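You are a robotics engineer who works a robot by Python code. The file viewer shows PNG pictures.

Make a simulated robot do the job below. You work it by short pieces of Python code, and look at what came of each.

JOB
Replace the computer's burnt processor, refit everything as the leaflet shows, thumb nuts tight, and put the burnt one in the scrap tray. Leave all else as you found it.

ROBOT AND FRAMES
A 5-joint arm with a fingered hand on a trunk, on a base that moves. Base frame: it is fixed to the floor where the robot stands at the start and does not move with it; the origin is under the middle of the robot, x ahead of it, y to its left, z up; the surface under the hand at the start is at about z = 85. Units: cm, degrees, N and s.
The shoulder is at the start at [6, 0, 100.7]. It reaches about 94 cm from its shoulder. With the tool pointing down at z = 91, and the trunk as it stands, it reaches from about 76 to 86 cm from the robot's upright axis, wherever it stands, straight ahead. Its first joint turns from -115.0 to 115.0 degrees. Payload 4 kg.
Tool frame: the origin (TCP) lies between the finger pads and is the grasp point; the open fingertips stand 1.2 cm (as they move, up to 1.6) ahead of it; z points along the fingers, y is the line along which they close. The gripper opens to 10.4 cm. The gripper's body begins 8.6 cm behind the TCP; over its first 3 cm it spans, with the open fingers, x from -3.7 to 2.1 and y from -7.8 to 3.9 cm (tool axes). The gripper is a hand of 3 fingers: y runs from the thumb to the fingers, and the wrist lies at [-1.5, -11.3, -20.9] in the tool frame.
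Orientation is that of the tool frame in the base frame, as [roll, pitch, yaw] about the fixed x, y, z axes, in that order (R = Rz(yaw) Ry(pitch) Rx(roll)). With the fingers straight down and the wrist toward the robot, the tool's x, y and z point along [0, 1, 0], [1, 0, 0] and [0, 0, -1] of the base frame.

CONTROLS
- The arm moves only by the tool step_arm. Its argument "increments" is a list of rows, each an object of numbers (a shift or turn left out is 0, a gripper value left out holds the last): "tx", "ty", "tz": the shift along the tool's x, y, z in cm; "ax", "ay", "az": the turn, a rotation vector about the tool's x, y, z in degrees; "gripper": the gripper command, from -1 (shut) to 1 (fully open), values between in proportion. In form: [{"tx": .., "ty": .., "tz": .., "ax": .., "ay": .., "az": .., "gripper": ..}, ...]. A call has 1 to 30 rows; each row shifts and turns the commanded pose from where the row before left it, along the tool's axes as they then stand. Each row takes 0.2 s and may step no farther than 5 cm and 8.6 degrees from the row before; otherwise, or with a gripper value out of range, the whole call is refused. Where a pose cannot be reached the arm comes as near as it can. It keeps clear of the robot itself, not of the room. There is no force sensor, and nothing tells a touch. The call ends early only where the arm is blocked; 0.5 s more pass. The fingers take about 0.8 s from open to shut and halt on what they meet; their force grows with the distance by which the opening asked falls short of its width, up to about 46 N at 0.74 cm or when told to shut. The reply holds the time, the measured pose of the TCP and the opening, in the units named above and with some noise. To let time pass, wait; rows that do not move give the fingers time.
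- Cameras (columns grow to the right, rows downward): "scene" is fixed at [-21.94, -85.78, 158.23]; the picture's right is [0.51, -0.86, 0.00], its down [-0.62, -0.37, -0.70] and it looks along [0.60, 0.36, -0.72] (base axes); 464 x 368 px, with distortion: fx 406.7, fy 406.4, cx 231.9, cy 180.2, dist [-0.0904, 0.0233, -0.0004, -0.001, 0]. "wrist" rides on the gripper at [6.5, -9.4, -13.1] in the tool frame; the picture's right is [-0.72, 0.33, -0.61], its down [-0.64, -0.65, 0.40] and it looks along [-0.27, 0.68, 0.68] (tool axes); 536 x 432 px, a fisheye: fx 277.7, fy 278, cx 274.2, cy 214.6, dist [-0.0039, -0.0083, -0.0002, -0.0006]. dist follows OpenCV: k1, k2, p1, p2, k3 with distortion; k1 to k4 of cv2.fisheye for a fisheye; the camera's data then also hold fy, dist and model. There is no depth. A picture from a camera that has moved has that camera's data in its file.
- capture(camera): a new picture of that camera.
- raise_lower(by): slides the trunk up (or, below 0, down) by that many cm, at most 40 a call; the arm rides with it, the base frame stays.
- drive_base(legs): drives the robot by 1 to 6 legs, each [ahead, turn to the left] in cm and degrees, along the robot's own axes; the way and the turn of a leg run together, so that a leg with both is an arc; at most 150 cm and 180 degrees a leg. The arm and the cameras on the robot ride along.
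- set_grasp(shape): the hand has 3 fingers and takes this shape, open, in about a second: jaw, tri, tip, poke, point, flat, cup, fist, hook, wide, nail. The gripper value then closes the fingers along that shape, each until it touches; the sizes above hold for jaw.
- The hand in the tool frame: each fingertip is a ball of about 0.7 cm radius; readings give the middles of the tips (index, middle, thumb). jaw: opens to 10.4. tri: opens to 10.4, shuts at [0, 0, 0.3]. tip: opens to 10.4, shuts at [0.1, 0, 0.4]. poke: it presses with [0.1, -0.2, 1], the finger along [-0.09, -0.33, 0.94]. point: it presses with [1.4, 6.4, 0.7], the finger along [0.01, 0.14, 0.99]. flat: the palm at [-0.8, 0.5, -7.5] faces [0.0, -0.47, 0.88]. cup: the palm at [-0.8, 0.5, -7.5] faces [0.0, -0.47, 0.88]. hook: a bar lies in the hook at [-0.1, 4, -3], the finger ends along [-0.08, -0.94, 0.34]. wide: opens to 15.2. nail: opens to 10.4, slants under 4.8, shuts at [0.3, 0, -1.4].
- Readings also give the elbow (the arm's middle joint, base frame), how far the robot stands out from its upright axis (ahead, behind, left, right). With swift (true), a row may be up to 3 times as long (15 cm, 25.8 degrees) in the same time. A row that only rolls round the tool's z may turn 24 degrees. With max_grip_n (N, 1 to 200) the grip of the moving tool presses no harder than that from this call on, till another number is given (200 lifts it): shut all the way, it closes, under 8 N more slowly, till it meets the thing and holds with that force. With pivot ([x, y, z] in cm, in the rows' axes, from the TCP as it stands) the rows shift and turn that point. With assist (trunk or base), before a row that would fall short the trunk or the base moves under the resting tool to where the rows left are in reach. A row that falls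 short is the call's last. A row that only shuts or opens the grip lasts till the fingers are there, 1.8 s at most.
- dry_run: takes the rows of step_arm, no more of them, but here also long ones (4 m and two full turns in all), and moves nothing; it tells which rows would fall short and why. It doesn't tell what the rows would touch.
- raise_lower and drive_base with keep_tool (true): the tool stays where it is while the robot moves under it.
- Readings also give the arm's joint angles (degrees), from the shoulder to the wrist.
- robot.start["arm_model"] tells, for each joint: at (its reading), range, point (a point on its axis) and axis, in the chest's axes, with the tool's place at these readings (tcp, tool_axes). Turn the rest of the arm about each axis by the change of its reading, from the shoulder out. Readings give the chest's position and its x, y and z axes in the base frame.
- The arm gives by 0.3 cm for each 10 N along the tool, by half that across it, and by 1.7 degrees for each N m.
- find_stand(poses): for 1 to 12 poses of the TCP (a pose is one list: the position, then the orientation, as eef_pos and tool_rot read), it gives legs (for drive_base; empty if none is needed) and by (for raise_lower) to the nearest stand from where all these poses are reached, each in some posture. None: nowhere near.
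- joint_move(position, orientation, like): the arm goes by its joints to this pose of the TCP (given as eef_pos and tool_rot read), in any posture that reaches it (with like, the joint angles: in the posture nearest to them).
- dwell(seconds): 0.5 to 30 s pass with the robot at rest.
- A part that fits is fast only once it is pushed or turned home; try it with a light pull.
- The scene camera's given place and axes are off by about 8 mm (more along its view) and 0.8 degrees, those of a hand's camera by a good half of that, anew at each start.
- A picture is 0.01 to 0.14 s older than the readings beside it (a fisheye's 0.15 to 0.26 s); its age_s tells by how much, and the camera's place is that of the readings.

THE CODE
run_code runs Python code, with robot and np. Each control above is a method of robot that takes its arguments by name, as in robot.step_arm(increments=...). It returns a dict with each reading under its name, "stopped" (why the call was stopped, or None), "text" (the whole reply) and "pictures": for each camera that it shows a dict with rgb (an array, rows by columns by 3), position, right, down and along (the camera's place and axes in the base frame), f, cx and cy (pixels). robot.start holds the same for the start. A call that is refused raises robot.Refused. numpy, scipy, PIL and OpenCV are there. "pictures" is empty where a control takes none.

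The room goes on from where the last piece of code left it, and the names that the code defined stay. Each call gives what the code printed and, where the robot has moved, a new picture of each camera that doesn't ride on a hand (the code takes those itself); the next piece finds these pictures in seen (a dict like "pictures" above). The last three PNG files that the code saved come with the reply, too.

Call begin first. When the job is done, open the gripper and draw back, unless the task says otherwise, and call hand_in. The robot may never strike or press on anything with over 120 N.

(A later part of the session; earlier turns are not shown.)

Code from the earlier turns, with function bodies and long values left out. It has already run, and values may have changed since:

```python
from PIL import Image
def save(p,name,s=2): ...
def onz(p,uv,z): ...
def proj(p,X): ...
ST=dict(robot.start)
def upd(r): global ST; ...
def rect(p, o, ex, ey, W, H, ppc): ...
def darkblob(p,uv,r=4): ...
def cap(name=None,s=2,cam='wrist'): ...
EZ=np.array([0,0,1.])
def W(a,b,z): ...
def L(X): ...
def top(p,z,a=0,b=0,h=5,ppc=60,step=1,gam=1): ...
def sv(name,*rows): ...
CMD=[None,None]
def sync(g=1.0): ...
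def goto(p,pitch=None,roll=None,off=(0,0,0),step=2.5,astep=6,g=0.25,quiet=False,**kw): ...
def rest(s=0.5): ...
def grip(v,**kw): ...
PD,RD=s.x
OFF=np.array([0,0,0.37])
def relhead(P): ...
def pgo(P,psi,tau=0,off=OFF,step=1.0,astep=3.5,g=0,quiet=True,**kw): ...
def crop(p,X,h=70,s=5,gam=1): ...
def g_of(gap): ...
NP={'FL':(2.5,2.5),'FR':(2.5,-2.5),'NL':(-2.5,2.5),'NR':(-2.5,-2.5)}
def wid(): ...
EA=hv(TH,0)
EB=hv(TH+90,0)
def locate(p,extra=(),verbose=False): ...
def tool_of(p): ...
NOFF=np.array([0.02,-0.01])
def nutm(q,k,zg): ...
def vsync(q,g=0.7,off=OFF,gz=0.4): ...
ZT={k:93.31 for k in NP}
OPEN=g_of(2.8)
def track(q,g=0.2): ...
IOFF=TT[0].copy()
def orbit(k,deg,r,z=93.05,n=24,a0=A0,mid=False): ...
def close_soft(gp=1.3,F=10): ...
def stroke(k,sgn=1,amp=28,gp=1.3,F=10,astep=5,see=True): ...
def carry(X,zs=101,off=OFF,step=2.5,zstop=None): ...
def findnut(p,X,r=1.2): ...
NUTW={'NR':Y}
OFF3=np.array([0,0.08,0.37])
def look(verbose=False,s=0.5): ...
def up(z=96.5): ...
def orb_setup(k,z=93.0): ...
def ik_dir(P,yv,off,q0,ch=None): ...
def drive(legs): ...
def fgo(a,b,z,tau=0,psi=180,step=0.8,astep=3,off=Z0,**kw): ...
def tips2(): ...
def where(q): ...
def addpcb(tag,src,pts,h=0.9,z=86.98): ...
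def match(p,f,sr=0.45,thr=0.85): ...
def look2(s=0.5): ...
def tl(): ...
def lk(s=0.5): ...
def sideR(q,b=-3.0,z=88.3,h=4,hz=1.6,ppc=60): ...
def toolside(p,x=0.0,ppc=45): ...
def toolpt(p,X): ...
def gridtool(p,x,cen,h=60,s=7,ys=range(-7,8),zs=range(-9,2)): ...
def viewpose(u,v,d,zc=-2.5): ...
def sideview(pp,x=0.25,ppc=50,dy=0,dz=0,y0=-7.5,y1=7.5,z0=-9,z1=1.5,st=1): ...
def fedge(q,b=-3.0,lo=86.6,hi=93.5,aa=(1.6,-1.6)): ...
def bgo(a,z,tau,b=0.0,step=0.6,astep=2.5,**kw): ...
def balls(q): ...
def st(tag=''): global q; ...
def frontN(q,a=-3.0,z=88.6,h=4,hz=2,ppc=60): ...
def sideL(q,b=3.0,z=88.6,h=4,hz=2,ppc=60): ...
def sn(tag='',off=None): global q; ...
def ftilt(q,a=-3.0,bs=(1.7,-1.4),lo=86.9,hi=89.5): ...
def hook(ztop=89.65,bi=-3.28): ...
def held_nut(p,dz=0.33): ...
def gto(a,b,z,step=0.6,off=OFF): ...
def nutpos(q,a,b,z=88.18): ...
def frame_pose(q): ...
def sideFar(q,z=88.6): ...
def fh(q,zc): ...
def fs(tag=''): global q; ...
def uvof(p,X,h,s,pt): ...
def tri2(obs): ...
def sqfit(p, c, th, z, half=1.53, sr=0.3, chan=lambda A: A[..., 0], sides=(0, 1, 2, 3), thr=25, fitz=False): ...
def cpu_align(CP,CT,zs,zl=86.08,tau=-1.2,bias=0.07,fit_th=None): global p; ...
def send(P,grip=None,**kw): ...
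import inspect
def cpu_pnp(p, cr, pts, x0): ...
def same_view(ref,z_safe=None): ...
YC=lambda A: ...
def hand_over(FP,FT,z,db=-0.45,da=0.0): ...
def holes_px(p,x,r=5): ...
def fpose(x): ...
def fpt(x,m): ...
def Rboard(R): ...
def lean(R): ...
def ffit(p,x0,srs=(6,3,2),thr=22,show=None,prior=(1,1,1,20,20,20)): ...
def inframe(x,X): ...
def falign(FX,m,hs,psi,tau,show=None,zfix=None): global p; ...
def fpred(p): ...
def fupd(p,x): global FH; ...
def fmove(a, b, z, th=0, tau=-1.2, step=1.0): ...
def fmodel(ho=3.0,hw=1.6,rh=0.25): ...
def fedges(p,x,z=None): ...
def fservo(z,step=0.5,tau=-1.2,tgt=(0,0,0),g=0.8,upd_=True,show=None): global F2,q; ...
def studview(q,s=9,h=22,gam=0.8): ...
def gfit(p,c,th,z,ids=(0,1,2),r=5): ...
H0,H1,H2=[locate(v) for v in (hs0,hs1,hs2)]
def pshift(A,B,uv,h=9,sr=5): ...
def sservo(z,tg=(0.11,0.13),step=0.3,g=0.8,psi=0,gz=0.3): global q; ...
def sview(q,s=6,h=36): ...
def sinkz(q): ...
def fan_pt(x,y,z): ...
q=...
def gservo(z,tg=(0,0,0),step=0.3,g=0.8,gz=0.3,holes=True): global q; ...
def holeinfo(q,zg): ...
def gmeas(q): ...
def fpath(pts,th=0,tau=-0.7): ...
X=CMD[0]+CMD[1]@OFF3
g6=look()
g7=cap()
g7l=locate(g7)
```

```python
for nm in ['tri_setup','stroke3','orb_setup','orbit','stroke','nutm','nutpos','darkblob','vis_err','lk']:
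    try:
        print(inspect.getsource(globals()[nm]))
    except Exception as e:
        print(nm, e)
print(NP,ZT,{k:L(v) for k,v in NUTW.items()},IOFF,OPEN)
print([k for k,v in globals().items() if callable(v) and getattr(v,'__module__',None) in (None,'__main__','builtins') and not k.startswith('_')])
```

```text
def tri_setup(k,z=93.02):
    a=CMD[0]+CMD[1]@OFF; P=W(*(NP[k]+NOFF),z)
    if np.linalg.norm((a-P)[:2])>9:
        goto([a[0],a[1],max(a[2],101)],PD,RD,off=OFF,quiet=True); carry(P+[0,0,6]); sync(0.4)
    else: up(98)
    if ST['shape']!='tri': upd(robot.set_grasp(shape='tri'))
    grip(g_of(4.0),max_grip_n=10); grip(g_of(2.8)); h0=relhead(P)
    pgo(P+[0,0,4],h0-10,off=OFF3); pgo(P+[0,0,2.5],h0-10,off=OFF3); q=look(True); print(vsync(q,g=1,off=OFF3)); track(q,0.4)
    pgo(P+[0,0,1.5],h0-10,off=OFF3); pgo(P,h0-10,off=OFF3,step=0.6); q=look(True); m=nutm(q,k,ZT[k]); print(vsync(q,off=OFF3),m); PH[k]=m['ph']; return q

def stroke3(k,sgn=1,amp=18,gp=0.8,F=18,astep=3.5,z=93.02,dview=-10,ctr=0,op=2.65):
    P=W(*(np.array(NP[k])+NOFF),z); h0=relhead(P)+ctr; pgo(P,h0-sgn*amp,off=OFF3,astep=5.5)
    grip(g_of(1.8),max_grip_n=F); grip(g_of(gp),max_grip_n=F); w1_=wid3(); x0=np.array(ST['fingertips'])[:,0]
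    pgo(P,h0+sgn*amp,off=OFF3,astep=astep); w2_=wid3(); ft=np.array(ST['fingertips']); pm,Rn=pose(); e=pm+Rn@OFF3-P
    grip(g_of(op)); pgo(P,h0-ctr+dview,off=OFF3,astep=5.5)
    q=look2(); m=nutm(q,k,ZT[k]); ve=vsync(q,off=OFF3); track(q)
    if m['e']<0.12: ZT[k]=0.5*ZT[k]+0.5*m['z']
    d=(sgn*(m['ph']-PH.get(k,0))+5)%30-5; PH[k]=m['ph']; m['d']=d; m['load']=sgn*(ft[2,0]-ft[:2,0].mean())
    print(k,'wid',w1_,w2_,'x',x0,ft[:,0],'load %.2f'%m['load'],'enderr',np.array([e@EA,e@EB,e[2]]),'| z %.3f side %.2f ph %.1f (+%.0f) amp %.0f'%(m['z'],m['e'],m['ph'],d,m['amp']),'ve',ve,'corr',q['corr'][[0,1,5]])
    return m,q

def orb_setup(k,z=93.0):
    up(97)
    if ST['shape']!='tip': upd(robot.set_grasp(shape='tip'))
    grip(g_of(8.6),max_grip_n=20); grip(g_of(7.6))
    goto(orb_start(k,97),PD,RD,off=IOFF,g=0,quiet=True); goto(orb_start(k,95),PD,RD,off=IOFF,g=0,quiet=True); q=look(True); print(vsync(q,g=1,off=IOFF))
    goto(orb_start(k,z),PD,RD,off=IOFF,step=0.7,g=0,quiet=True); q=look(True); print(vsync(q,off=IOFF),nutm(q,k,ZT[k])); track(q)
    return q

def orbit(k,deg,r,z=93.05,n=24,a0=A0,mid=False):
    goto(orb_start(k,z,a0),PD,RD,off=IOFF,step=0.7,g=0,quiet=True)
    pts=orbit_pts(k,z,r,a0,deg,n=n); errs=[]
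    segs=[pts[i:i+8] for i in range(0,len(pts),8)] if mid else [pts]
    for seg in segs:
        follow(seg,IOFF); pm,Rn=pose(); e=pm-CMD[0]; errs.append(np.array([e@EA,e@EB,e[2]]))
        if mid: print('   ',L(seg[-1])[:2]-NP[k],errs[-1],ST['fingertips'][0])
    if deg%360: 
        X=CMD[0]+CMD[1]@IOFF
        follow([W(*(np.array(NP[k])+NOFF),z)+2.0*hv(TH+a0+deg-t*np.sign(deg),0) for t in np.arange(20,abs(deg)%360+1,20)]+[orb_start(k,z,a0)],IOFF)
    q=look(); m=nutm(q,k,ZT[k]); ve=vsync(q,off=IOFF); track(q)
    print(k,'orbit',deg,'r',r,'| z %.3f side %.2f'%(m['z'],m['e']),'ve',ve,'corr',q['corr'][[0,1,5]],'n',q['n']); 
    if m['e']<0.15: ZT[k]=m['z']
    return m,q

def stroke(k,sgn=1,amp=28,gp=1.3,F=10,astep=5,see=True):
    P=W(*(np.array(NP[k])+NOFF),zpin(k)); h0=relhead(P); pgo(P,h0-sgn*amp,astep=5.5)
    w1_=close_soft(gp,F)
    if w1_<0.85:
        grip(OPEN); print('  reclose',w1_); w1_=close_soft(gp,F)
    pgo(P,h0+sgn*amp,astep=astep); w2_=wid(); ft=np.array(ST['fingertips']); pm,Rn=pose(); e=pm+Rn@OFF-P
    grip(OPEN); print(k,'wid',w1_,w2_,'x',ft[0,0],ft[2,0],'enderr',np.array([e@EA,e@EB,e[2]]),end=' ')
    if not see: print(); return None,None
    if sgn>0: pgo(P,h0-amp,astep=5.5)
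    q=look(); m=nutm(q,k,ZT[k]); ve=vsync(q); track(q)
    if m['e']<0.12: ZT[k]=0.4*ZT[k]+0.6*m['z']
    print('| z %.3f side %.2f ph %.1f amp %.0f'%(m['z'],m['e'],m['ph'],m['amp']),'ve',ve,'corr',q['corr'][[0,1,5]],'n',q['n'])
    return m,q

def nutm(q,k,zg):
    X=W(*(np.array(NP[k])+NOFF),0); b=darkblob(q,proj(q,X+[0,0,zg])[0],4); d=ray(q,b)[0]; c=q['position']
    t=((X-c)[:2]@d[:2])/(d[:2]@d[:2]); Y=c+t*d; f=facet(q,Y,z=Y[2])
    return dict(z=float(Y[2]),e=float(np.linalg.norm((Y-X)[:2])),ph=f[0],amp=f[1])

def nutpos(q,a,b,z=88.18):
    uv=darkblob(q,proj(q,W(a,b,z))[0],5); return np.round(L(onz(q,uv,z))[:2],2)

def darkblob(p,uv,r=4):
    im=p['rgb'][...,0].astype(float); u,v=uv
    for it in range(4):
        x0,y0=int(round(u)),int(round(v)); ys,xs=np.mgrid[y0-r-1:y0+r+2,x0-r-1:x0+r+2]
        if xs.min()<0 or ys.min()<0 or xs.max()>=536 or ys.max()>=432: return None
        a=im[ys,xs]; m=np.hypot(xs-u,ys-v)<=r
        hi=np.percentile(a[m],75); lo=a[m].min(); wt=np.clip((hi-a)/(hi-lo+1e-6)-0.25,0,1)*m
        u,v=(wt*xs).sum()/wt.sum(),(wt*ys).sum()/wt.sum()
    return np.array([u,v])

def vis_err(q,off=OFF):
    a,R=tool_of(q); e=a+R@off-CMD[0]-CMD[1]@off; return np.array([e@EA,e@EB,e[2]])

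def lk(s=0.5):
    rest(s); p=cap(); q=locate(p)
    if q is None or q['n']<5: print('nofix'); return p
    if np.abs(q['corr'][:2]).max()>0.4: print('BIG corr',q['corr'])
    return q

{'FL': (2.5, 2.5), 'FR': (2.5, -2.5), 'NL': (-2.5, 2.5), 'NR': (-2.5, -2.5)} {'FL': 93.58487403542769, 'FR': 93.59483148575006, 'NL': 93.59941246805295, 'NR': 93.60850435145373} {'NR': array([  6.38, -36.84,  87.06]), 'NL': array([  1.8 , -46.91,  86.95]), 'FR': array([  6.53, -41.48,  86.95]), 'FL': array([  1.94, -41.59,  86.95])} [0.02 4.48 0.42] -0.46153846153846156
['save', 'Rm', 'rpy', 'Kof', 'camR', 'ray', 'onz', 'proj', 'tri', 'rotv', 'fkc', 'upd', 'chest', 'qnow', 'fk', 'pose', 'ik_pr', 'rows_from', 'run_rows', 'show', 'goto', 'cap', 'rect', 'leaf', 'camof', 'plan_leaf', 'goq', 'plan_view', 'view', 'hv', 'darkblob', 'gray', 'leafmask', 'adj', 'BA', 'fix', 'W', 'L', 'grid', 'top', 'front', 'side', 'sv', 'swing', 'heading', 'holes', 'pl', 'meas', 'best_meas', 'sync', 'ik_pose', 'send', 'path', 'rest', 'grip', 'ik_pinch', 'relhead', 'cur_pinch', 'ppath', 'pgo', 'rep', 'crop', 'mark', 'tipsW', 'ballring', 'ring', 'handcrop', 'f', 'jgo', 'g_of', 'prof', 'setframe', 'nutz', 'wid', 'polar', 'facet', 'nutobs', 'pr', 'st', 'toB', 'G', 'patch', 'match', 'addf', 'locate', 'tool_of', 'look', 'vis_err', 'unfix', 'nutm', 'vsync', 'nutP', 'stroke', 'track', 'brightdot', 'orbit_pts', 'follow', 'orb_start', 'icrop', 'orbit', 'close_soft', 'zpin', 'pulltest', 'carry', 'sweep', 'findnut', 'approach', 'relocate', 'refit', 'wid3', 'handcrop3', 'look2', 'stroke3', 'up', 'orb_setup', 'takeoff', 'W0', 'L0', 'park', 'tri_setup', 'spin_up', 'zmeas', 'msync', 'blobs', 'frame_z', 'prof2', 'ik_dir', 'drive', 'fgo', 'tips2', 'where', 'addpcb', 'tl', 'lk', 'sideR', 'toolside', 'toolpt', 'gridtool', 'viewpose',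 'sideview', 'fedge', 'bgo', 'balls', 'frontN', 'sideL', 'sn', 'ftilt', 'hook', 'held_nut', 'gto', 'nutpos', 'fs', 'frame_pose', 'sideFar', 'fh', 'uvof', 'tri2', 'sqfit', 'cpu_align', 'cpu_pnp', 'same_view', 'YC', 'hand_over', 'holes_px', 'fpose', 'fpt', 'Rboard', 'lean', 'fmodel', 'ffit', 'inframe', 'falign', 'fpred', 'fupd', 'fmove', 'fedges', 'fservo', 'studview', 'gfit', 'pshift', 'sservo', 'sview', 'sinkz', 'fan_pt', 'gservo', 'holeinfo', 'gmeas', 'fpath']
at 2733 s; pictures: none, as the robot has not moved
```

```python
upd(robot.set_grasp(shape='tip')); sync(); grip(g_of(2.8),max_grip_n=6)
NG={'NR':(5.95,-36.55),'FR':(6.4,-41.7),'FL':(1.67,-41.35),'NL':(1.84,-46.94)}
carry(W(4,-43,95),zs=102); rest(); p=cap('w0.png',1.6)
for k,v in NG.items():
    uv=findnut(p,W(*v,86.88)); NUTW[k]=onz(p,uv,86.88); print(k,L(NUTW[k]))
save(top(p,86.88,4,-42,8,55,1),'t.png',1)
```

```text
NR [  6.21 -36.78  86.88]
FR [  6.36 -41.59  86.88]
FL [  1.89 -41.56  86.88]
Traceback (most recent call last):
  File "code275", line 5, in <module>
    uv=findnut(p,W(*v,86.88)); NUTW[k]=onz(p,uv,86.88); print(k,L(NUTW[k]))
                                       ~~~^^^^^^^^^^^^
  File "code2", line 21, in onz
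    d=ray(p,uv); t=(z-p['position'][2])/d[:,2]
  File "code2", line 11, in ray
    uv=np.array(uv,float).reshape(-1,1,2)
ValueError: cannot reshape array of size 1 into shape (1,2)
at 2741 s; pictures: scene, w0.png
```

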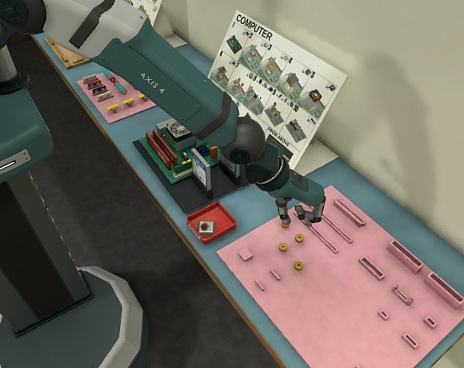

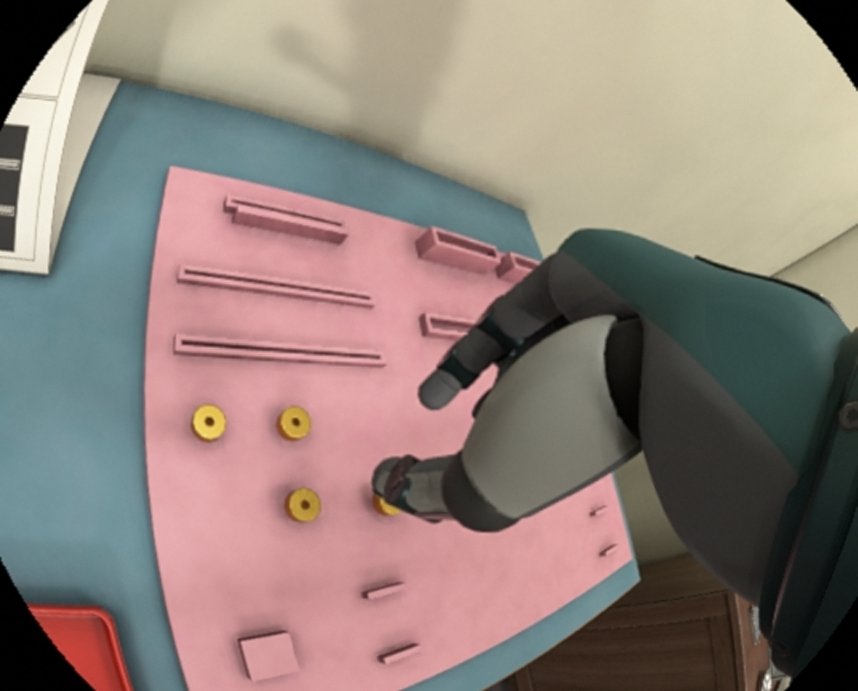

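```python
NUTW['NL']=W(1.84,-46.94,86.88)
def pick_nut(k):
    X=NUTW[k].copy(); X[2]=0
    if ST['shape']!='tip': up(99); upd(robot.set_grasp(shape='tip')); sync()
    grip(g_of(2.8),max_grip_n=6)
    a=CMD[0]+CMD[1]@OFF
    if np.linalg.norm((a-X)[:2])>9:
        goto([a[0],a[1],max(a[2],101)],PD,RD,off=OFF,quiet=True); carry(X+[0,0,90],zs=101)
    for z,st_ in [(89.3,1.2),(87.8,0.6),(86.6,0.35)]:
        goto(X+[0,0,z],PD,RD,off=OFF,step=st_,g=0,quiet=True); rest(); p=cap(); a,R=tool_of(p)
        uv=findnut(p,X+[0,0,86.88]); Y=onz(p,uv,86.88); e=a+R@OFF-Y; e[2]=(a+R@OFF)[2]-z; print(z,L(Y),np.round([e@EA,e@EB,e[2]],2))
        if np.linalg.norm(e[:2])>0.8: raise Exception('nut lost')
        CMD[0]=CMD[0]+e*[0.8,0.8,0.4]
    if np.linalg.norm(e[:2])>0.12: goto(X+[0,0,86.6],PD,RD,off=OFF,step=0.2,g=0,quiet=True)
    w=close_soft(1.3,6); rest(); p=cap(); a,R=tool_of(p); dz=86.88-(a+R@OFF)[2]; i1=crop(p,a,45,5,0.8)[0]
    goto(X+[0,0,87.4],PD,RD,off=OFF,step=0.3,g=0,quiet=True); goto(X+[0,0,90],PD,RD,off=OFF,step=1.0,g=0,quiet=True); rest(); p=cap(); a,R=tool_of(p)
    print('wid',w,wid(),'dz',round(dz,2),'held',held_nut(p,dz),np.array(ST['fingertips'])[[0,2]].ravel()); sv('c.png',[i1,crop(p,a,45,5,0.8)[0]]); return dz
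DZ=pick_nut('FL')
```

```text
89.3 [  1.92 -41.57  86.88] [-0.51  0.09  0.52]
87.8 [  2.11 -41.52  86.88] [-0.02  0.02  0.41]
86.6 [  1.94 -41.47  86.88] [-0.05 -0.08  0.19]
wid 1.46 1.39 dz 0.08 held [-0.07  0.17  0.  ] [ 0.11  1.38  0.33 -0.07 -1.4   0.23]
at 2751 s; pictures: scene, c.png
```

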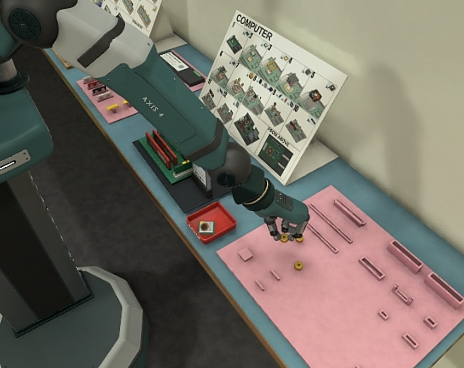

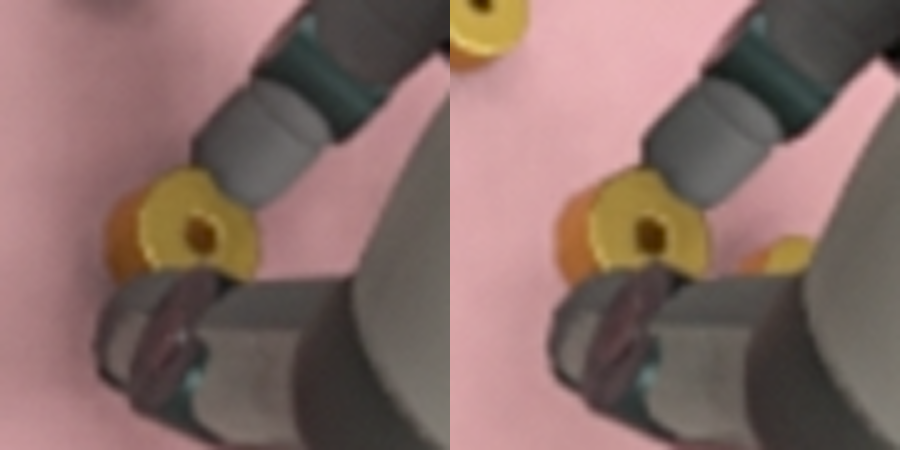

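```python
X=NUTW['FL'].copy(); X[2]=0
goto(X+[0,0,87.3],PD,RD,off=OFF,step=0.7,g=0,quiet=True); goto(X+[0,0,86.45],PD,RD,off=OFF,step=0.2,g=0,quiet=True); rest(); p=cap(); a,R=tool_of(p); print(L(a+R@OFF))
grip(g_of(2.2),max_grip_n=6); grip(g_of(2.8))
def finish_pick(k,zt=86.55):
    X=NUTW[k].copy(); X[2]=0
    for it in range(5):
        goto(X+[0,0,zt],PD,RD,off=OFF,step=0.3,g=0,quiet=True); rest(); p=cap(); a,R=tool_of(p)
        Y=onz(p,findnut(p,X+[0,0,86.92]),86.92); e=a+R@OFF-Y; e[2]=(a+R@OFF)[2]-zt; print(L(Y),np.round([e@EA,e@EB,e[2]],2))
        if np.linalg.norm(e[:2])>0.8: raise Exception('nut lost')
        if np.linalg.norm(e[:2])<0.2 and e[2]<0.1: break
        CMD[0]=CMD[0]+e*[0.7,0.7,0.8]
    w=close_soft(1.3,6); rest(); p=cap(); a,R=tool_of(p); dz=86.92-(a+R@OFF)[2]; i1=crop(p,a,45,5,0.8)[0]
    goto(X+[0,0,87.4],PD,RD,off=OFF,step=0.3,g=0,quiet=True); goto(X+[0,0,90],PD,RD,off=OFF,step=1.0,g=0,quiet=True); rest(); p=cap(); a,R=tool_of(p)
    print('wid',w,wid(),'dz',round(dz,2),'held',held_nut(p,dz),np.array(ST['fingertips'])[[0,2]].ravel()); sv('c.png',[i1,crop(p,a,45,5,0.8)[0]]); return dz
def pick_nut(k):
    X=NUTW[k].copy(); X[2]=0
    if ST['shape']!='tip': up(99); upd(robot.set_grasp(shape='tip')); sync()
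    grip(g_of(2.8),max_grip_n=6)
    a=CMD[0]+CMD[1]@OFF
    if np.linalg.norm((a-X)[:2])>9:
        goto([a[0],a[1],max(a[2],101)],PD,RD,off=OFF,quiet=True); carry(X+[0,0,90],zs=101)
    for z,st_ in [(89.3,1.2),(87.8,0.6)]:
        goto(X+[0,0,z],PD,RD,off=OFF,step=st_,g=0,quiet=True); rest(); p=cap(); a,R=tool_of(p)
        uv=findnut(p,X+[0,0,86.92]); Y=onz(p,uv,86.92); e=a+R@OFF-Y; e[2]=(a+R@OFF)[2]-z; print(z,L(Y),np.round([e@EA,e@EB,e[2]],2))
        if np.linalg.norm(e[:2])>1.0: raise Exception('nut lost')
        CMD[0]=CMD[0]+e*[0.8,0.8,0.5]
    return finish_pick(k)
DZ=finish_pick('FL')
```

```text
[  2.04 -41.48  86.88]
[  2.08 -41.39  86.92] [-0.04 -0.09  0.28]
[  1.94 -41.38  86.92] [-0.1  -0.06  0.03]
wid 1.21 1.32 dz 0.34 held [-0.03  0.12  0.  ] [ 0.06  1.25  0.39  0.04 -1.46  0.17]
at 2763 s; pictures: scene, c.png
```

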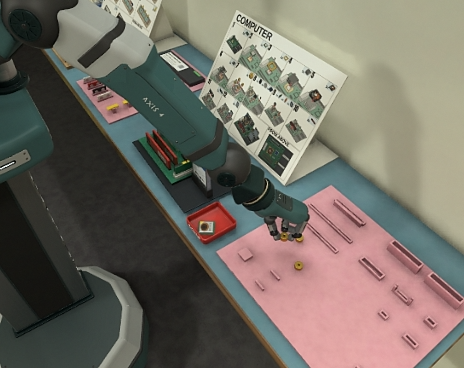

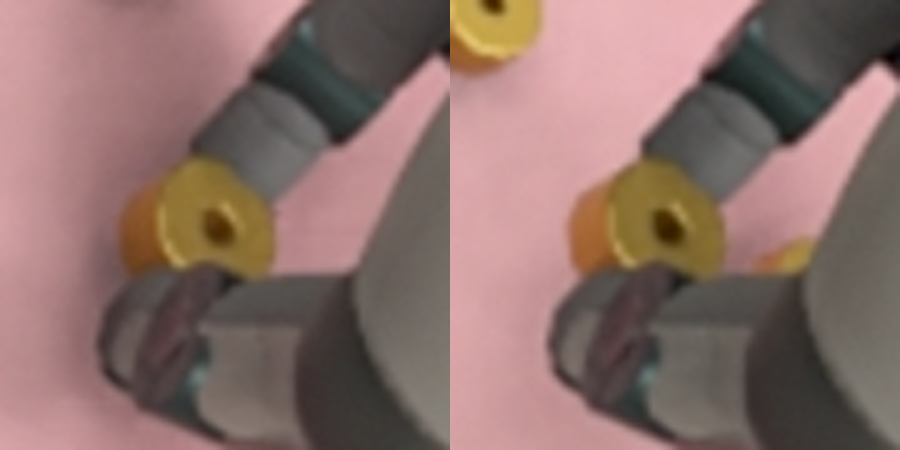

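```python
def nut_meas(q,dz):
    a,R=tool_of(q); X=a+R@OFF+[0,0,dz]; uv=darkblob(q,proj(q,X+R@NHO)[0],4); Y=onz(q,uv,X[2]); return Y,R.T@(Y-X)
NHO=np.zeros(3)
def nservo(k,ztop,dz,step=0.3,g=0.8,gz=0.3,updo=True):
    # ztop: height of the nut's top face
    global q,NHO
    off=OFF+NHO+[0,0,-dz]; P=W(*(np.array(NP[k])+NOFF),ztop)
    goto(P,PD,RD,off=off,step=step,g=0,quiet=True); q=look(); track(q,0.2); Y,o=nut_meas(q,dz)
    if updo: NHO=o*[1,1,0]
    e=L(Y)-L(P); m=nutm(q,k,Y[2]); print(ztop,'nut-stud',np.round(e,2),'inhand',o[:2],'axis z %.2f side %.2f'%(m['z'],m['e']),wid(),q['n']); vsync(q,g,OFF,gz); return e,m
def over_stud(k,dz):
    global NHO
    NHO=np.zeros(3); carry(W(*NP[k],96.5),zs=101)
    q=look(True); track(q,0.6); vsync(q,0.9,OFF,0.6)
    nservo(k,95.3,dz,0.8); e,m=nservo(k,94.35,dz,0.4); e,m=nservo(k,94.15,dz,0.15,g=0.6)
    for i in range(4):
        if np.hypot(*e[:2])<0.065: break
        e,m=nservo(k,94.12-0.02*i,dz,0.1,g=0.5)
    return e
over_stud('FL',DZ); sv('c.png',crop(q,W(*NP['FL'],93.3),40,9,0.8)[0])
```

```text
corr [-0.1  -0.12 -0.1  -0.01] n 20
95.3 nut-stud [-0.05  0.24 -0.38] inhand [ 0.08 -0.11] axis z 94.74 side 0.21 1.21 19
94.35 nut-stud [-0.05 -0.01 -0.17] inhand [ 0.09 -0.09] axis z 94.13 side 0.01 1.21 18
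94.15 nut-stud [-0.03 -0.   -0.01] inhand [ 0.09 -0.1 ] axis z 94.12 side 0.01 1.21 18
at 2773 s; pictures: scene, c.png
```

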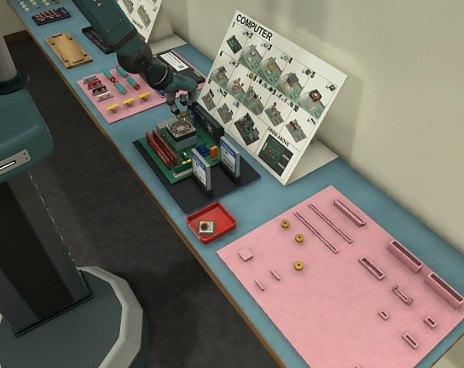

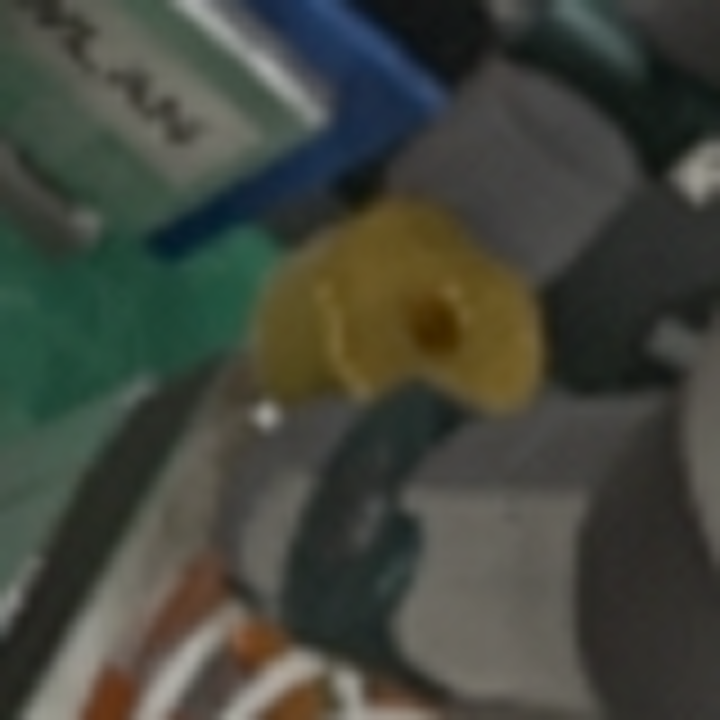

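```python
ims=[]
for z in [93.85,93.6,93.42]:
    e,m=nservo('FL',z,DZ,0.08,g=0.35,gz=0.0,updo=False); ims.append(crop(q,W(*NP['FL'],93.3),36,6,0.7)[0])
    if e[2]>0.25: break
sv('c.png',ims)
```

```text
93.85 nut-stud [-0.01 -0.06  0.02] inhand [ 0.11 -0.09] axis z 93.88 side 0.03 1.21 19
93.6 nut-stud [ 0.01 -0.06 -0.04] inhand [ 0.12 -0.11] axis z 93.61 side 0.05 1.21 19
93.42 nut-stud [ 0.07 -0.09  0.08] inhand [ 0.04 -0.02] axis z 93.64 side 0.06 1.21 19
at 2778 s; pictures: scene, c.png
```

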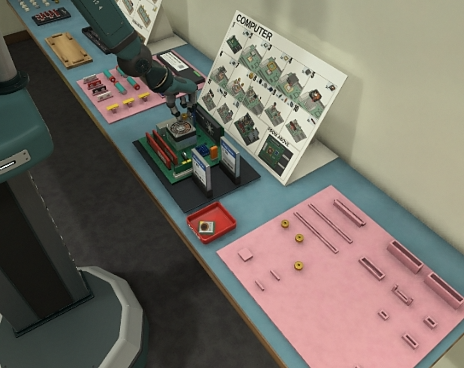

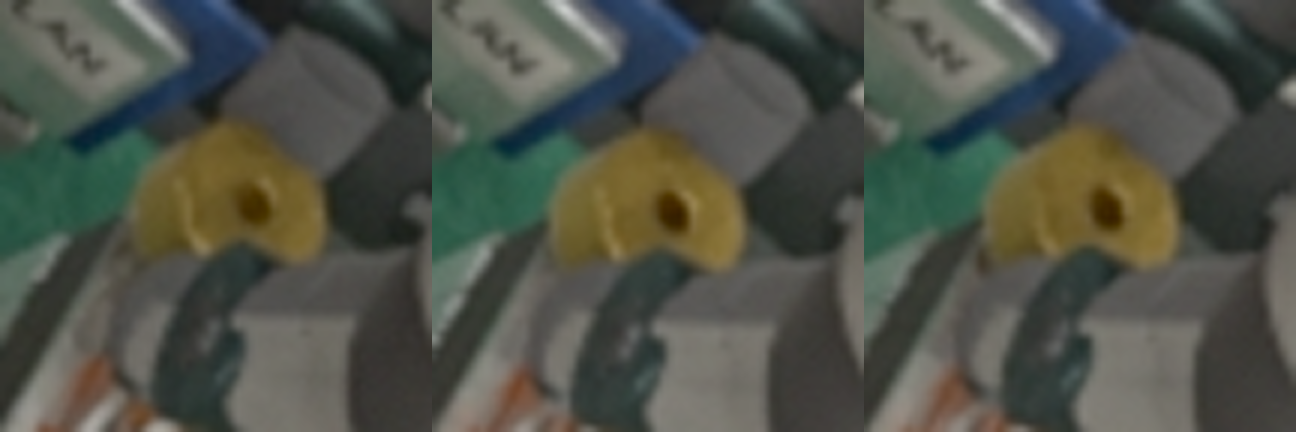

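```python
k='FL'; ZT[k]=93.6
P=CMD[0]+CMD[1]@OFF; h0=relhead(P); pgo(P,h0-15,astep=3)
grip(g_of(2.2),max_grip_n=6); grip(OPEN); q=look(); print(nutm(q,k,93.6)); vsync(q)
for i in range(5): m,q=stroke(k,-1,amp=25,F=7,gp=1.35)
sv('c.png',crop(q,W(*NP[k],93.3),40,9,0.8)[0])
```

```text
{'z': 93.60753482867612, 'e': 0.015974464382995233, 'ph': 8.9, 'amp': 10.7}
FL wid 1.22 1.42 x 0.09 0.01 enderr [-0.02  0.09  0.1 ] | z 93.594 side 0.02 ph -7.0 amp 7 ve [0.04 0.02 0.11] corr [ 0.14  0.15 -0.02] n 18
FL wid 1.27 1.32 x 0.02 0.09 enderr [0.04 0.   0.04] | z 93.584 side 0.02 ph 6.5 amp 6 ve [-0.04 -0.05 -0.07] corr [-0.05  0.02 -0.09] n 19
FL wid 1.43 1.52 x 0.09 0.13 enderr [0.22 0.06 0.  ] | z 93.588 side 0.02 ph -7.3 amp 10 ve [ 0.05 -0.05 -0.02] corr [-0.04 -0.05  0.04] n 18
FL wid 1.28 1.3 x 0.05 0.12 enderr [ 0.1   0.26 -0.01] | z 93.557 side 0.01 ph -11.7 amp 9 ve [-0.1   0.05  0.01] corr [-0.08 -0.14 -0.01] n 19
FL wid 1.46 1.38 x -0.02 0.02 enderr [ 0.14  0.07 -0.04] | z 93.555 side 0.02 ph 7.9 amp 7 ve [0.12 0.09 0.04] corr [-0.06 -0.07  0.07] n 18
at 2829 s; pictures: scene, c.png
```

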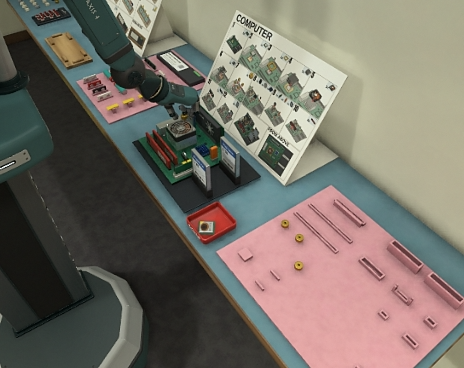

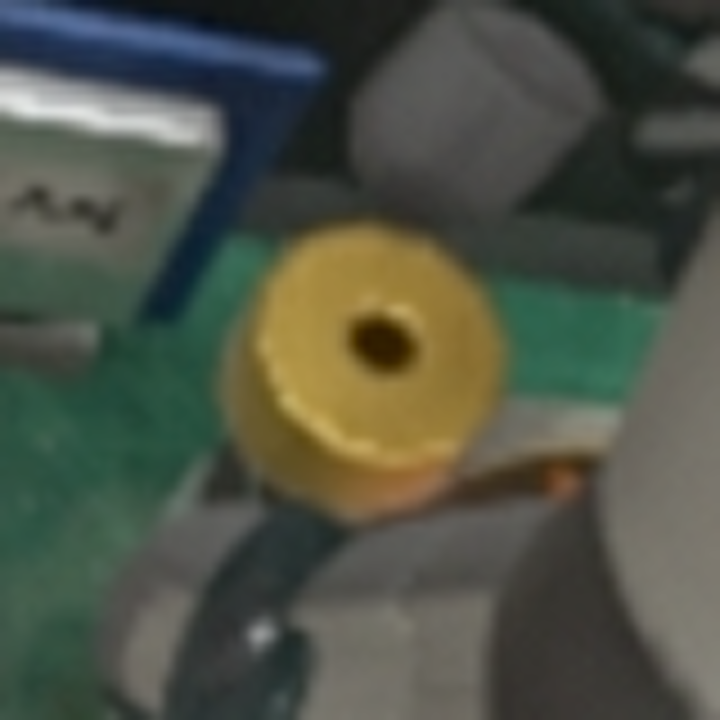

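```python
def spin_down(k,nmax=8,zend=93.37):
    q=orb_setup(k,93.08); zs=[]
    for i in range(nmax):
        m,q=orbit(k,-360,1.1,z=93.1); zs.append(m['z'])
        if m['z']<zend or m['e']>0.09: break
        if len(zs)>=3 and zs[-3]-zs[-1]<0.02: break
    return m,q
m,q=spin_down('FL'); sv('c.png',crop(q,W(*NP[k],93.0),50,8,0.8)[0])
```

```text
corr [-0.04  0.08 -0.1   0.03] n 16
[-0.08  0.   -0.11]
corr [ 0.03  0.17 -0.06  0.01] n 17
[ 0.05  0.01 -0.02] {'z': 93.55525638775016, 'e': 0.023682800578708557, 'ph': 9.1, 'amp': 3.9}
FL orbit -360 r 1.1 | z 93.517 side 0.03 ve [-0.03  0.07 -0.02] corr [ 0.06 -0.05  0.03] n 17
FL orbit -360 r 1.1 | z 93.458 side 0.02 ve [-0.02  0.16  0.02] corr [0.04 0.05 0.02] n 17
FL orbit -360 r 1.1 | z 93.395 side 0.01 ve [0.15 0.03 0.14] corr [-0.07  0.01 -0.02] n 17
FL orbit -360 r 1.1 | z 93.384 side 0.04 ve [ 0.06  0.07 -0.01] corr [-0.   -0.03  0.02] n 16
FL orbit -360 r 1.1 | z 93.332 side 0.03 ve [-0.04 -0.08 -0.  ] corr [-0.   -0.14  0.03] n 17
at 2873 s; pictures: scene, c.png
```

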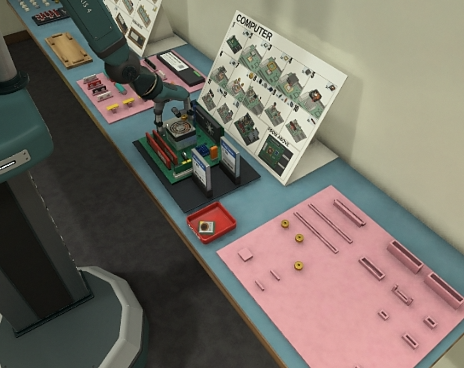

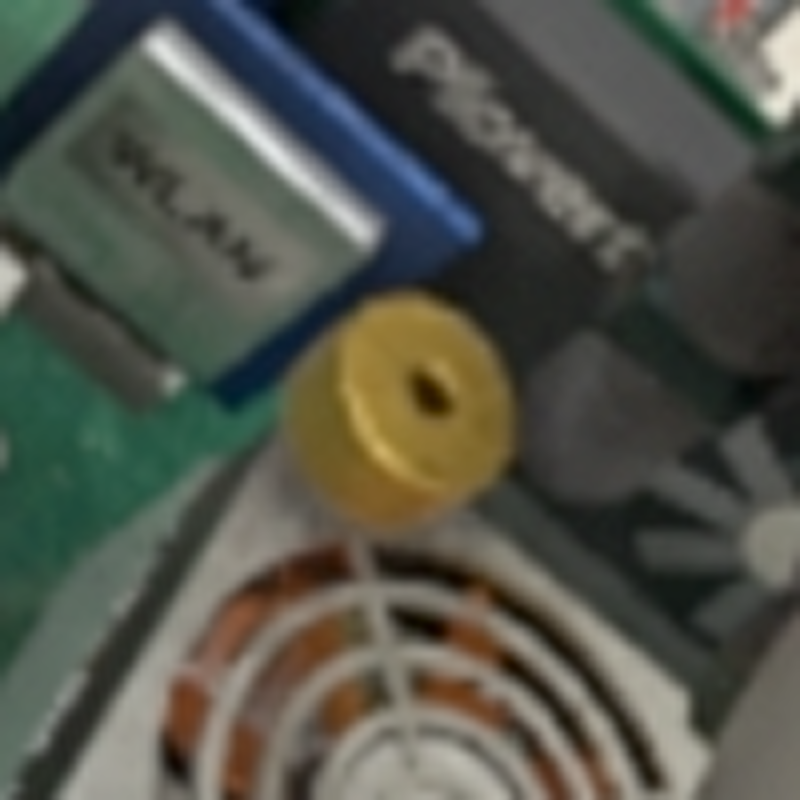

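```python
k='NR'; up(98)
DZ=pick_nut(k); im1=np.array(Image.open('c.png'))
assert 0.2<DZ<0.5 and 1.0<wid()<1.7
over_stud(k,DZ); sv('b.png',crop(q,W(*NP[k],93.3),40,7,0.8)[0])
```

```text
89.3 [  6.2  -36.81  86.92] [-0.53 -0.03  0.65]
87.8 [  6.34 -36.91  86.92] [-0.2  -0.1   0.17]
[  6.33 -36.93  86.92] [-0.05 -0.07  0.19]
[  6.24 -36.86  86.92] [0.04 0.06 0.05]
wid 1.4 1.4 dz 0.33 held [-0.06  0.02  0.  ] [ 0.17  1.32  0.39 -0.04 -1.47  0.27]
corr [-0.03  0.02  0.08  0.  ] n 20
95.3 nut-stud [ 0.09  0.07 -0.32] inhand [ 0.01 -0.06] axis z 94.98 side 0.11 1.23 17
94.35 nut-stud [-0.08 -0.07 -0.06] inhand [ 0.   -0.03] axis z 94.27 side 0.12 1.31 14
94.15 nut-stud [0.04 0.03 0.02] inhand [ 0.   -0.03] axis z 94.18 side 0.06 1.31 15
at 2905 s; pictures: scene, c.png, b.png
```

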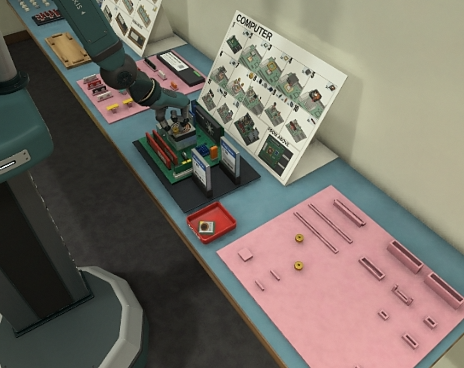

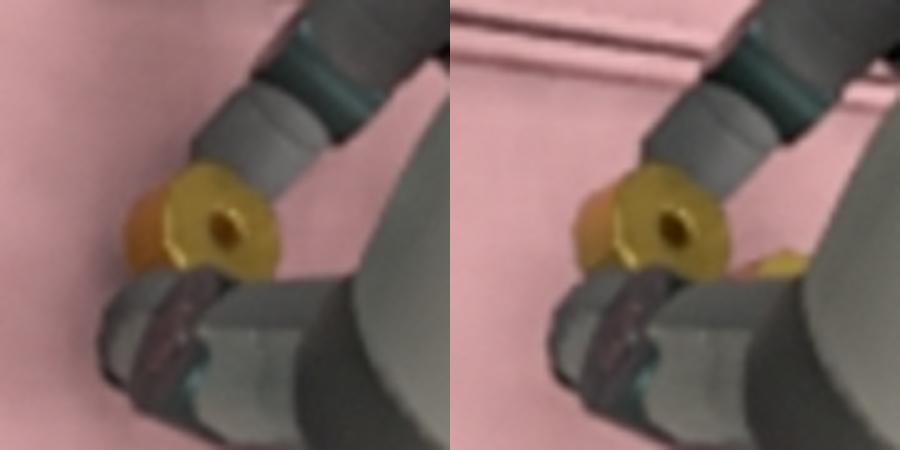

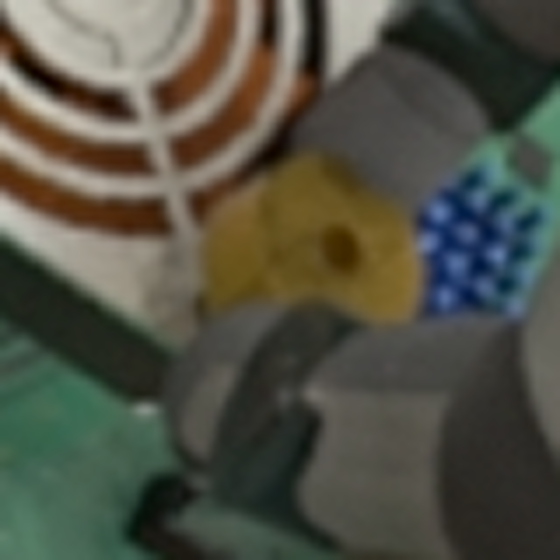

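```python
def seat_nut(k,DZ):
    ims=[]
    for z in [93.85,93.6,93.42]:
        e,m=nservo(k,z,DZ,0.08,g=0.35,gz=0.0,updo=False); ims.append(crop(q,W(*NP[k],93.3),36,5,0.7)[0])
        if e[2]>0.25: break
    sv('b.png',ims)
    return z<93.5 and m['z']<93.69 and m['e']<0.09
def start_nut(k,n=5):
    global q
    ZT[k]=93.6
    P=CMD[0]+CMD[1]@OFF; h0=relhead(P); pgo(P,h0-15,astep=3)
    grip(g_of(2.2),max_grip_n=6); grip(OPEN); q=look(); m=nutm(q,k,93.6); print(m); vsync(q)
    if m['e']>0.08 or m['z']>93.68: sv('c.png',crop(q,W(*NP[k],93.3),40,9,0.8)[0]); return False
    for i in range(n):
        m,q=stroke(k,-1,amp=25,F=7,gp=1.35)
        if m['e']>0.1: break
    sv('c.png',crop(q,W(*NP[k],93.3),40,9,0.8)[0]); return m['z']<93.575
ok=seat_nut(k,DZ); print(ok)
if ok: print(start_nut(k))
```

```text
93.85 nut-stud [ 0.05 -0.03 -0.08] inhand [ 0.   -0.04] axis z 93.86 side 0.01 1.31 14
93.6 nut-stud [ 0.06 -0.02  0.04] inhand [-0.09  0.02] axis z 93.75 side 0.04 1.34 14
93.42 nut-stud [ 0.08 -0.11  0.02] inhand [-0.12  0.01] axis z 93.61 side 0.04 1.42 14
True
{'z': 93.61391844938713, 'e': 0.03653707736154464, 'ph': 8.1, 'amp': 14.1}
NR wid 1.36 1.41 x 0.09 -0.06 enderr [0.1  0.02 0.01] | z 93.580 side 0.04 ph -5.3 amp 6 ve [-0.02 -0.    0.02] corr [-0.18  0.04  0.03] n 16
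NR wid 1.43 1.31 x 0.12 0.13 enderr [ 0.12 -0.   -0.06] | z 93.592 side 0.02 ph -14.1 amp 7 ve [ 0.04  0.01 -0.03] corr [ 0.06 -0.06  0.02] n 15
NR wid 1.35 1.58 x 0.08 -0.06 enderr [-0.04  0.11 -0.02] | z 93.606 side 0.02 ph -1.4 amp 8 ve [ 0.   -0.01  0.05] corr [0.04 0.01 0.08] n 15
NR wid 1.24 1.2 x 0.05 0.03 enderr [ 0.08  0.16 -0.1 ] | z 93.587 side 0.01 ph -13.2 amp 7 ve [-0.08  0.08  0.04] corr [ 0.07  0.05 -0.  ] n 15
NR wid 1.34 1.28 x 0.01 0.0 enderr [ 0.15  0.06 -0.07] | z 93.531 side 0.02 ph 0.9 amp 8 ve [0.06 0.02 0.09] corr [ 0.02 -0.   -0.03] n 16
True
at 2961 s; pictures: scene, b.png, c.png
```

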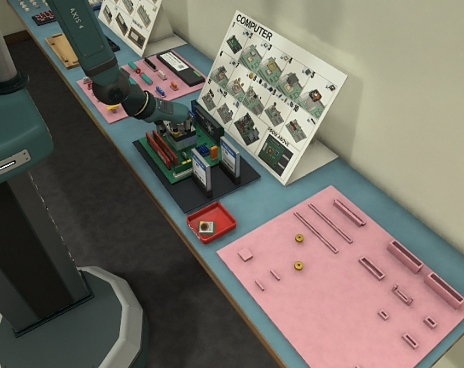

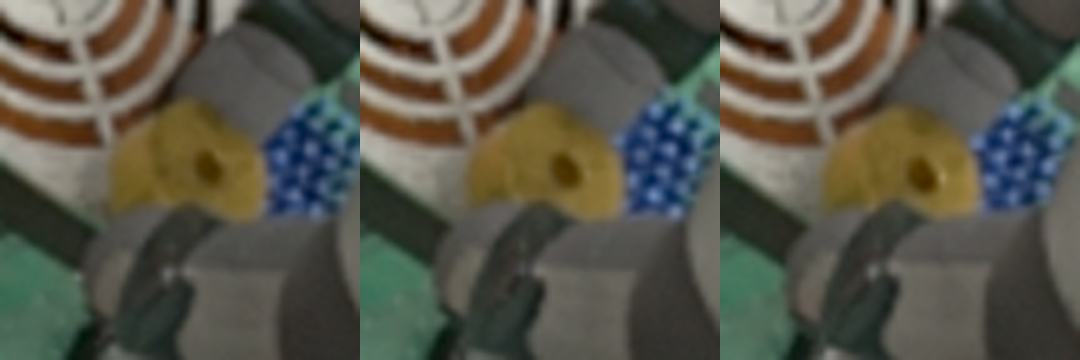

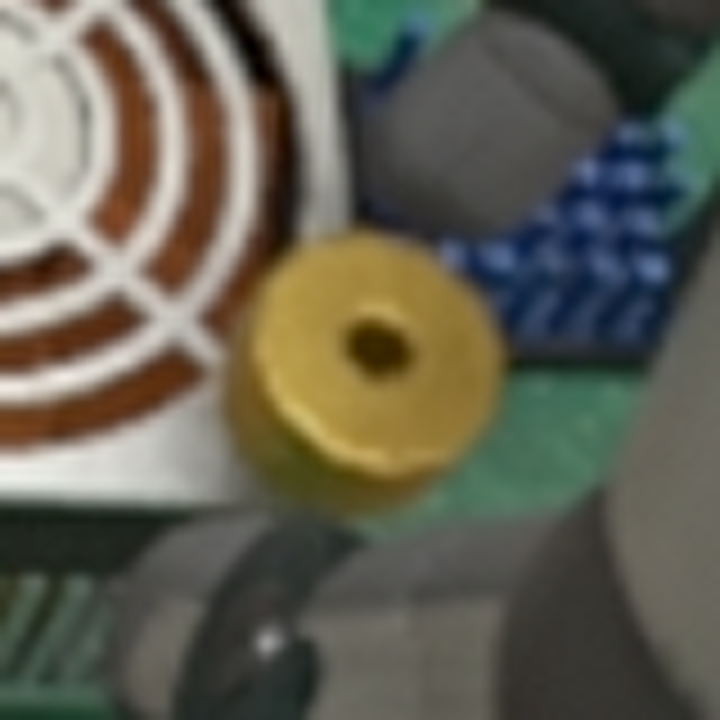

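```python
zs=[]
for i in range(3): m,q=stroke(k,-1,amp=25,F=7,gp=1.35); zs.append(m['z'])
if np.mean(zs)<93.565:
    m,q=spin_down(k); sv('c.png',crop(q,W(*NP[k],93.0),50,8,0.8)[0])
```

```text
NR wid 1.3 1.29 x 0.12 0.09 enderr [0.12 0.17 0.04] | z 93.552 side 0.02 ph 14.7 amp 8 ve [-0.1   0.06  0.01] corr [ 0.06 -0.03  0.03] n 15
NR wid 1.22 1.22 x 0.1 -0.01 enderr [ 0.14 -0.02 -0.07] | z 93.545 side 0.03 ph 1.5 amp 3 ve [ 0.06 -0.08  0.09] corr [ 0.01  0.08 -0.07] n 16
NR wid 1.34 1.38 x 0.01 0.01 enderr [ 0.13  0.12 -0.09] | z 93.545 side 0.03 ph -14.5 amp 9 ve [0.07 0.04 0.01] corr [0.04 0.01 0.09] n 15
corr [ 0.07  0.01  0.04 -0.12] n 19
[-0.06  0.09 -0.09]
corr [-0.1  -0.05 -0.02 -0.08] n 16
[0.07 0.05 0.05] {'z': 93.5307906678095, 'e': 0.030739081749380743, 'ph': -11.2, 'amp': 2.6}
NR orbit -360 r 1.1 | z 93.471 side 0.01 ve [-0.08  0.06  0.04] corr [ 0.02  0.14 -0.09] n 17
NR orbit -360 r 1.1 | z 93.425 side 0.02 ve [0.   0.02 0.1 ] corr [-0.04 -0.01 -0.05] n 18
NR orbit -360 r 1.1 | z 93.386 side 0.02 ve [ 0.01 -0.04 -0.15] corr [ 0.05 -0.01 -0.1 ] n 17
NR orbit -360 r 1.1 | z 93.380 side 0.03 ve [-0.12 -0.13  0.05] corr [-0.04  0.14  0.03] n 18
NR orbit -360 r 1.1 | z 93.358 side 0.00 ve [ 0.12  0.08 -0.2 ] corr [-0.07 -0.09 -0.05] n 16
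at 3031 s; pictures: scene, c.png
```

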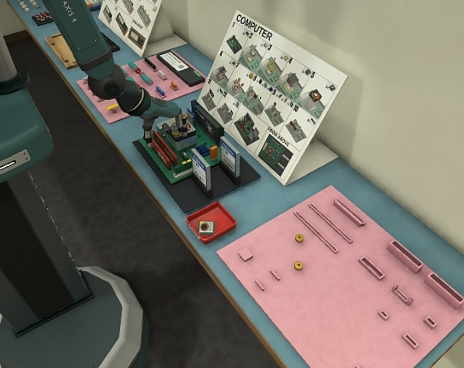

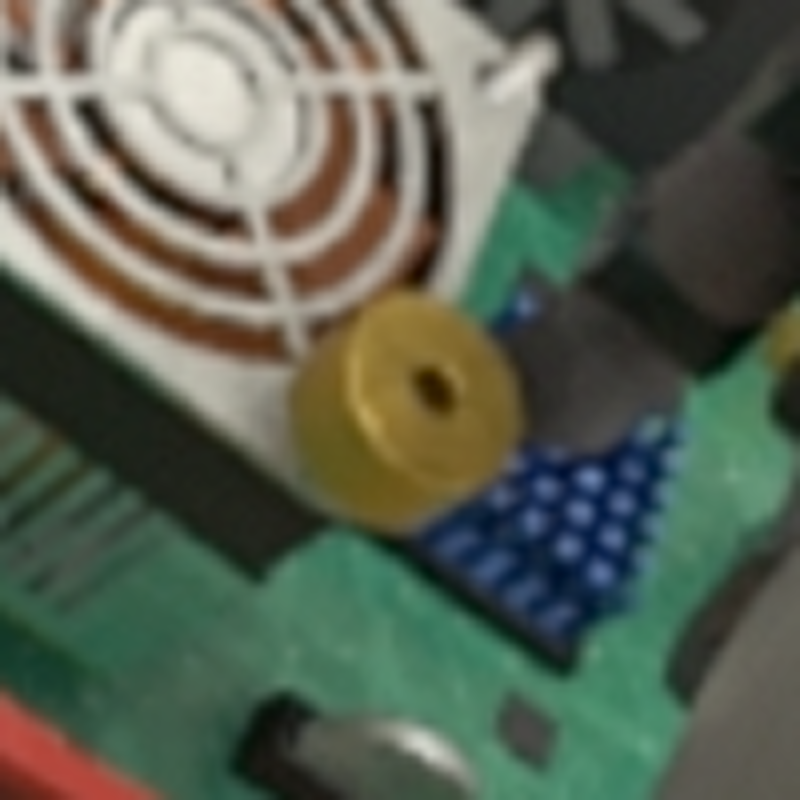

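```python
k='FR'; up(98)
DZ=pick_nut(k)
assert 0.2<DZ<0.5 and 1.0<wid()<1.7
over_stud(k,DZ); ok=seat_nut(k,DZ); print(ok)
```

```text
89.3 [  6.44 -41.66  86.92] [-0.3  -0.11  0.48]
87.8 [  6.35 -41.46  86.92] [-0.04 -0.07  0.27]
[  6.47 -41.64  86.92] [0.04 0.15 0.12]
[  6.24 -41.43  86.92] [ 0.03 -0.16 -0.19]
wid 1.46 1.53 dz 0.58 held [-0.    0.18  0.  ] [ 0.1   1.45  0.24 -0.02 -1.48  0.27]
Traceback (most recent call last):
  File "code285", line 3, in <module>
    assert 0.2<DZ<0.5 and 1.0<wid()<1.7
           ^^^^^^^^^^^^^^^^^^^^^^^^^^^^
AssertionError
at 3051 s; pictures: scene, c.png
```

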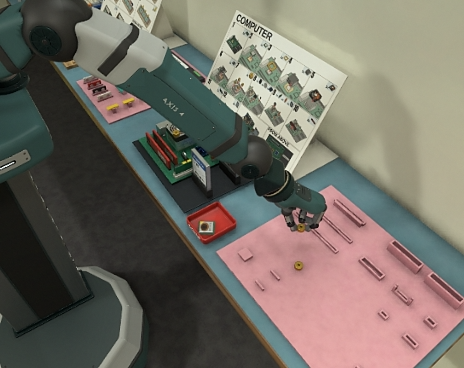

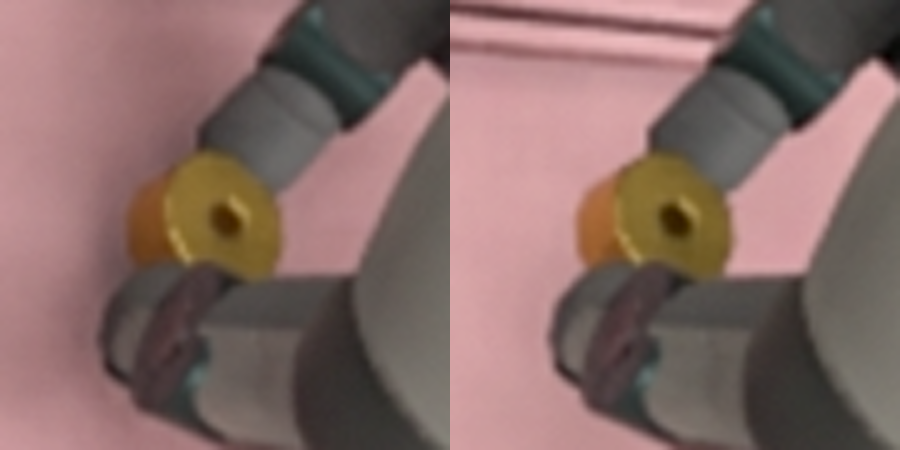

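```python
over_stud(k,DZ); ok=seat_nut(k,DZ); print(ok)
```

```text
corr [ 0.04 -0.04 -0.02  0.05] n 20
95.3 nut-stud [-0.13  0.29 -0.2 ] inhand [ 0.19 -0.13] axis z 94.75 side 0.16 1.53 21
94.35 nut-stud [-0.01  0.05 -0.16] inhand [ 0.18 -0.13] axis z 94.15 side 0.03 1.53 21
94.15 nut-stud [-0.01 -0.04 -0.04] inhand [ 0.18 -0.14] axis z 94.11 side 0.04 1.53 20
93.85 nut-stud [-0.13  0.03 -0.09] inhand [ 0.28 -0.21] axis z 93.62 side 0.05 1.46 20
93.6 nut-stud [-0.03 -0.03  0.01] inhand [ 0.17 -0.2 ] axis z 93.60 side 0.04 1.36 20
93.42 nut-stud [ 0.04 -0.08  0.08] inhand [ 0.09 -0.1 ] axis z 93.58 side 0.05 1.41 20
True
at 3066 s; pictures: scene, b.png
```

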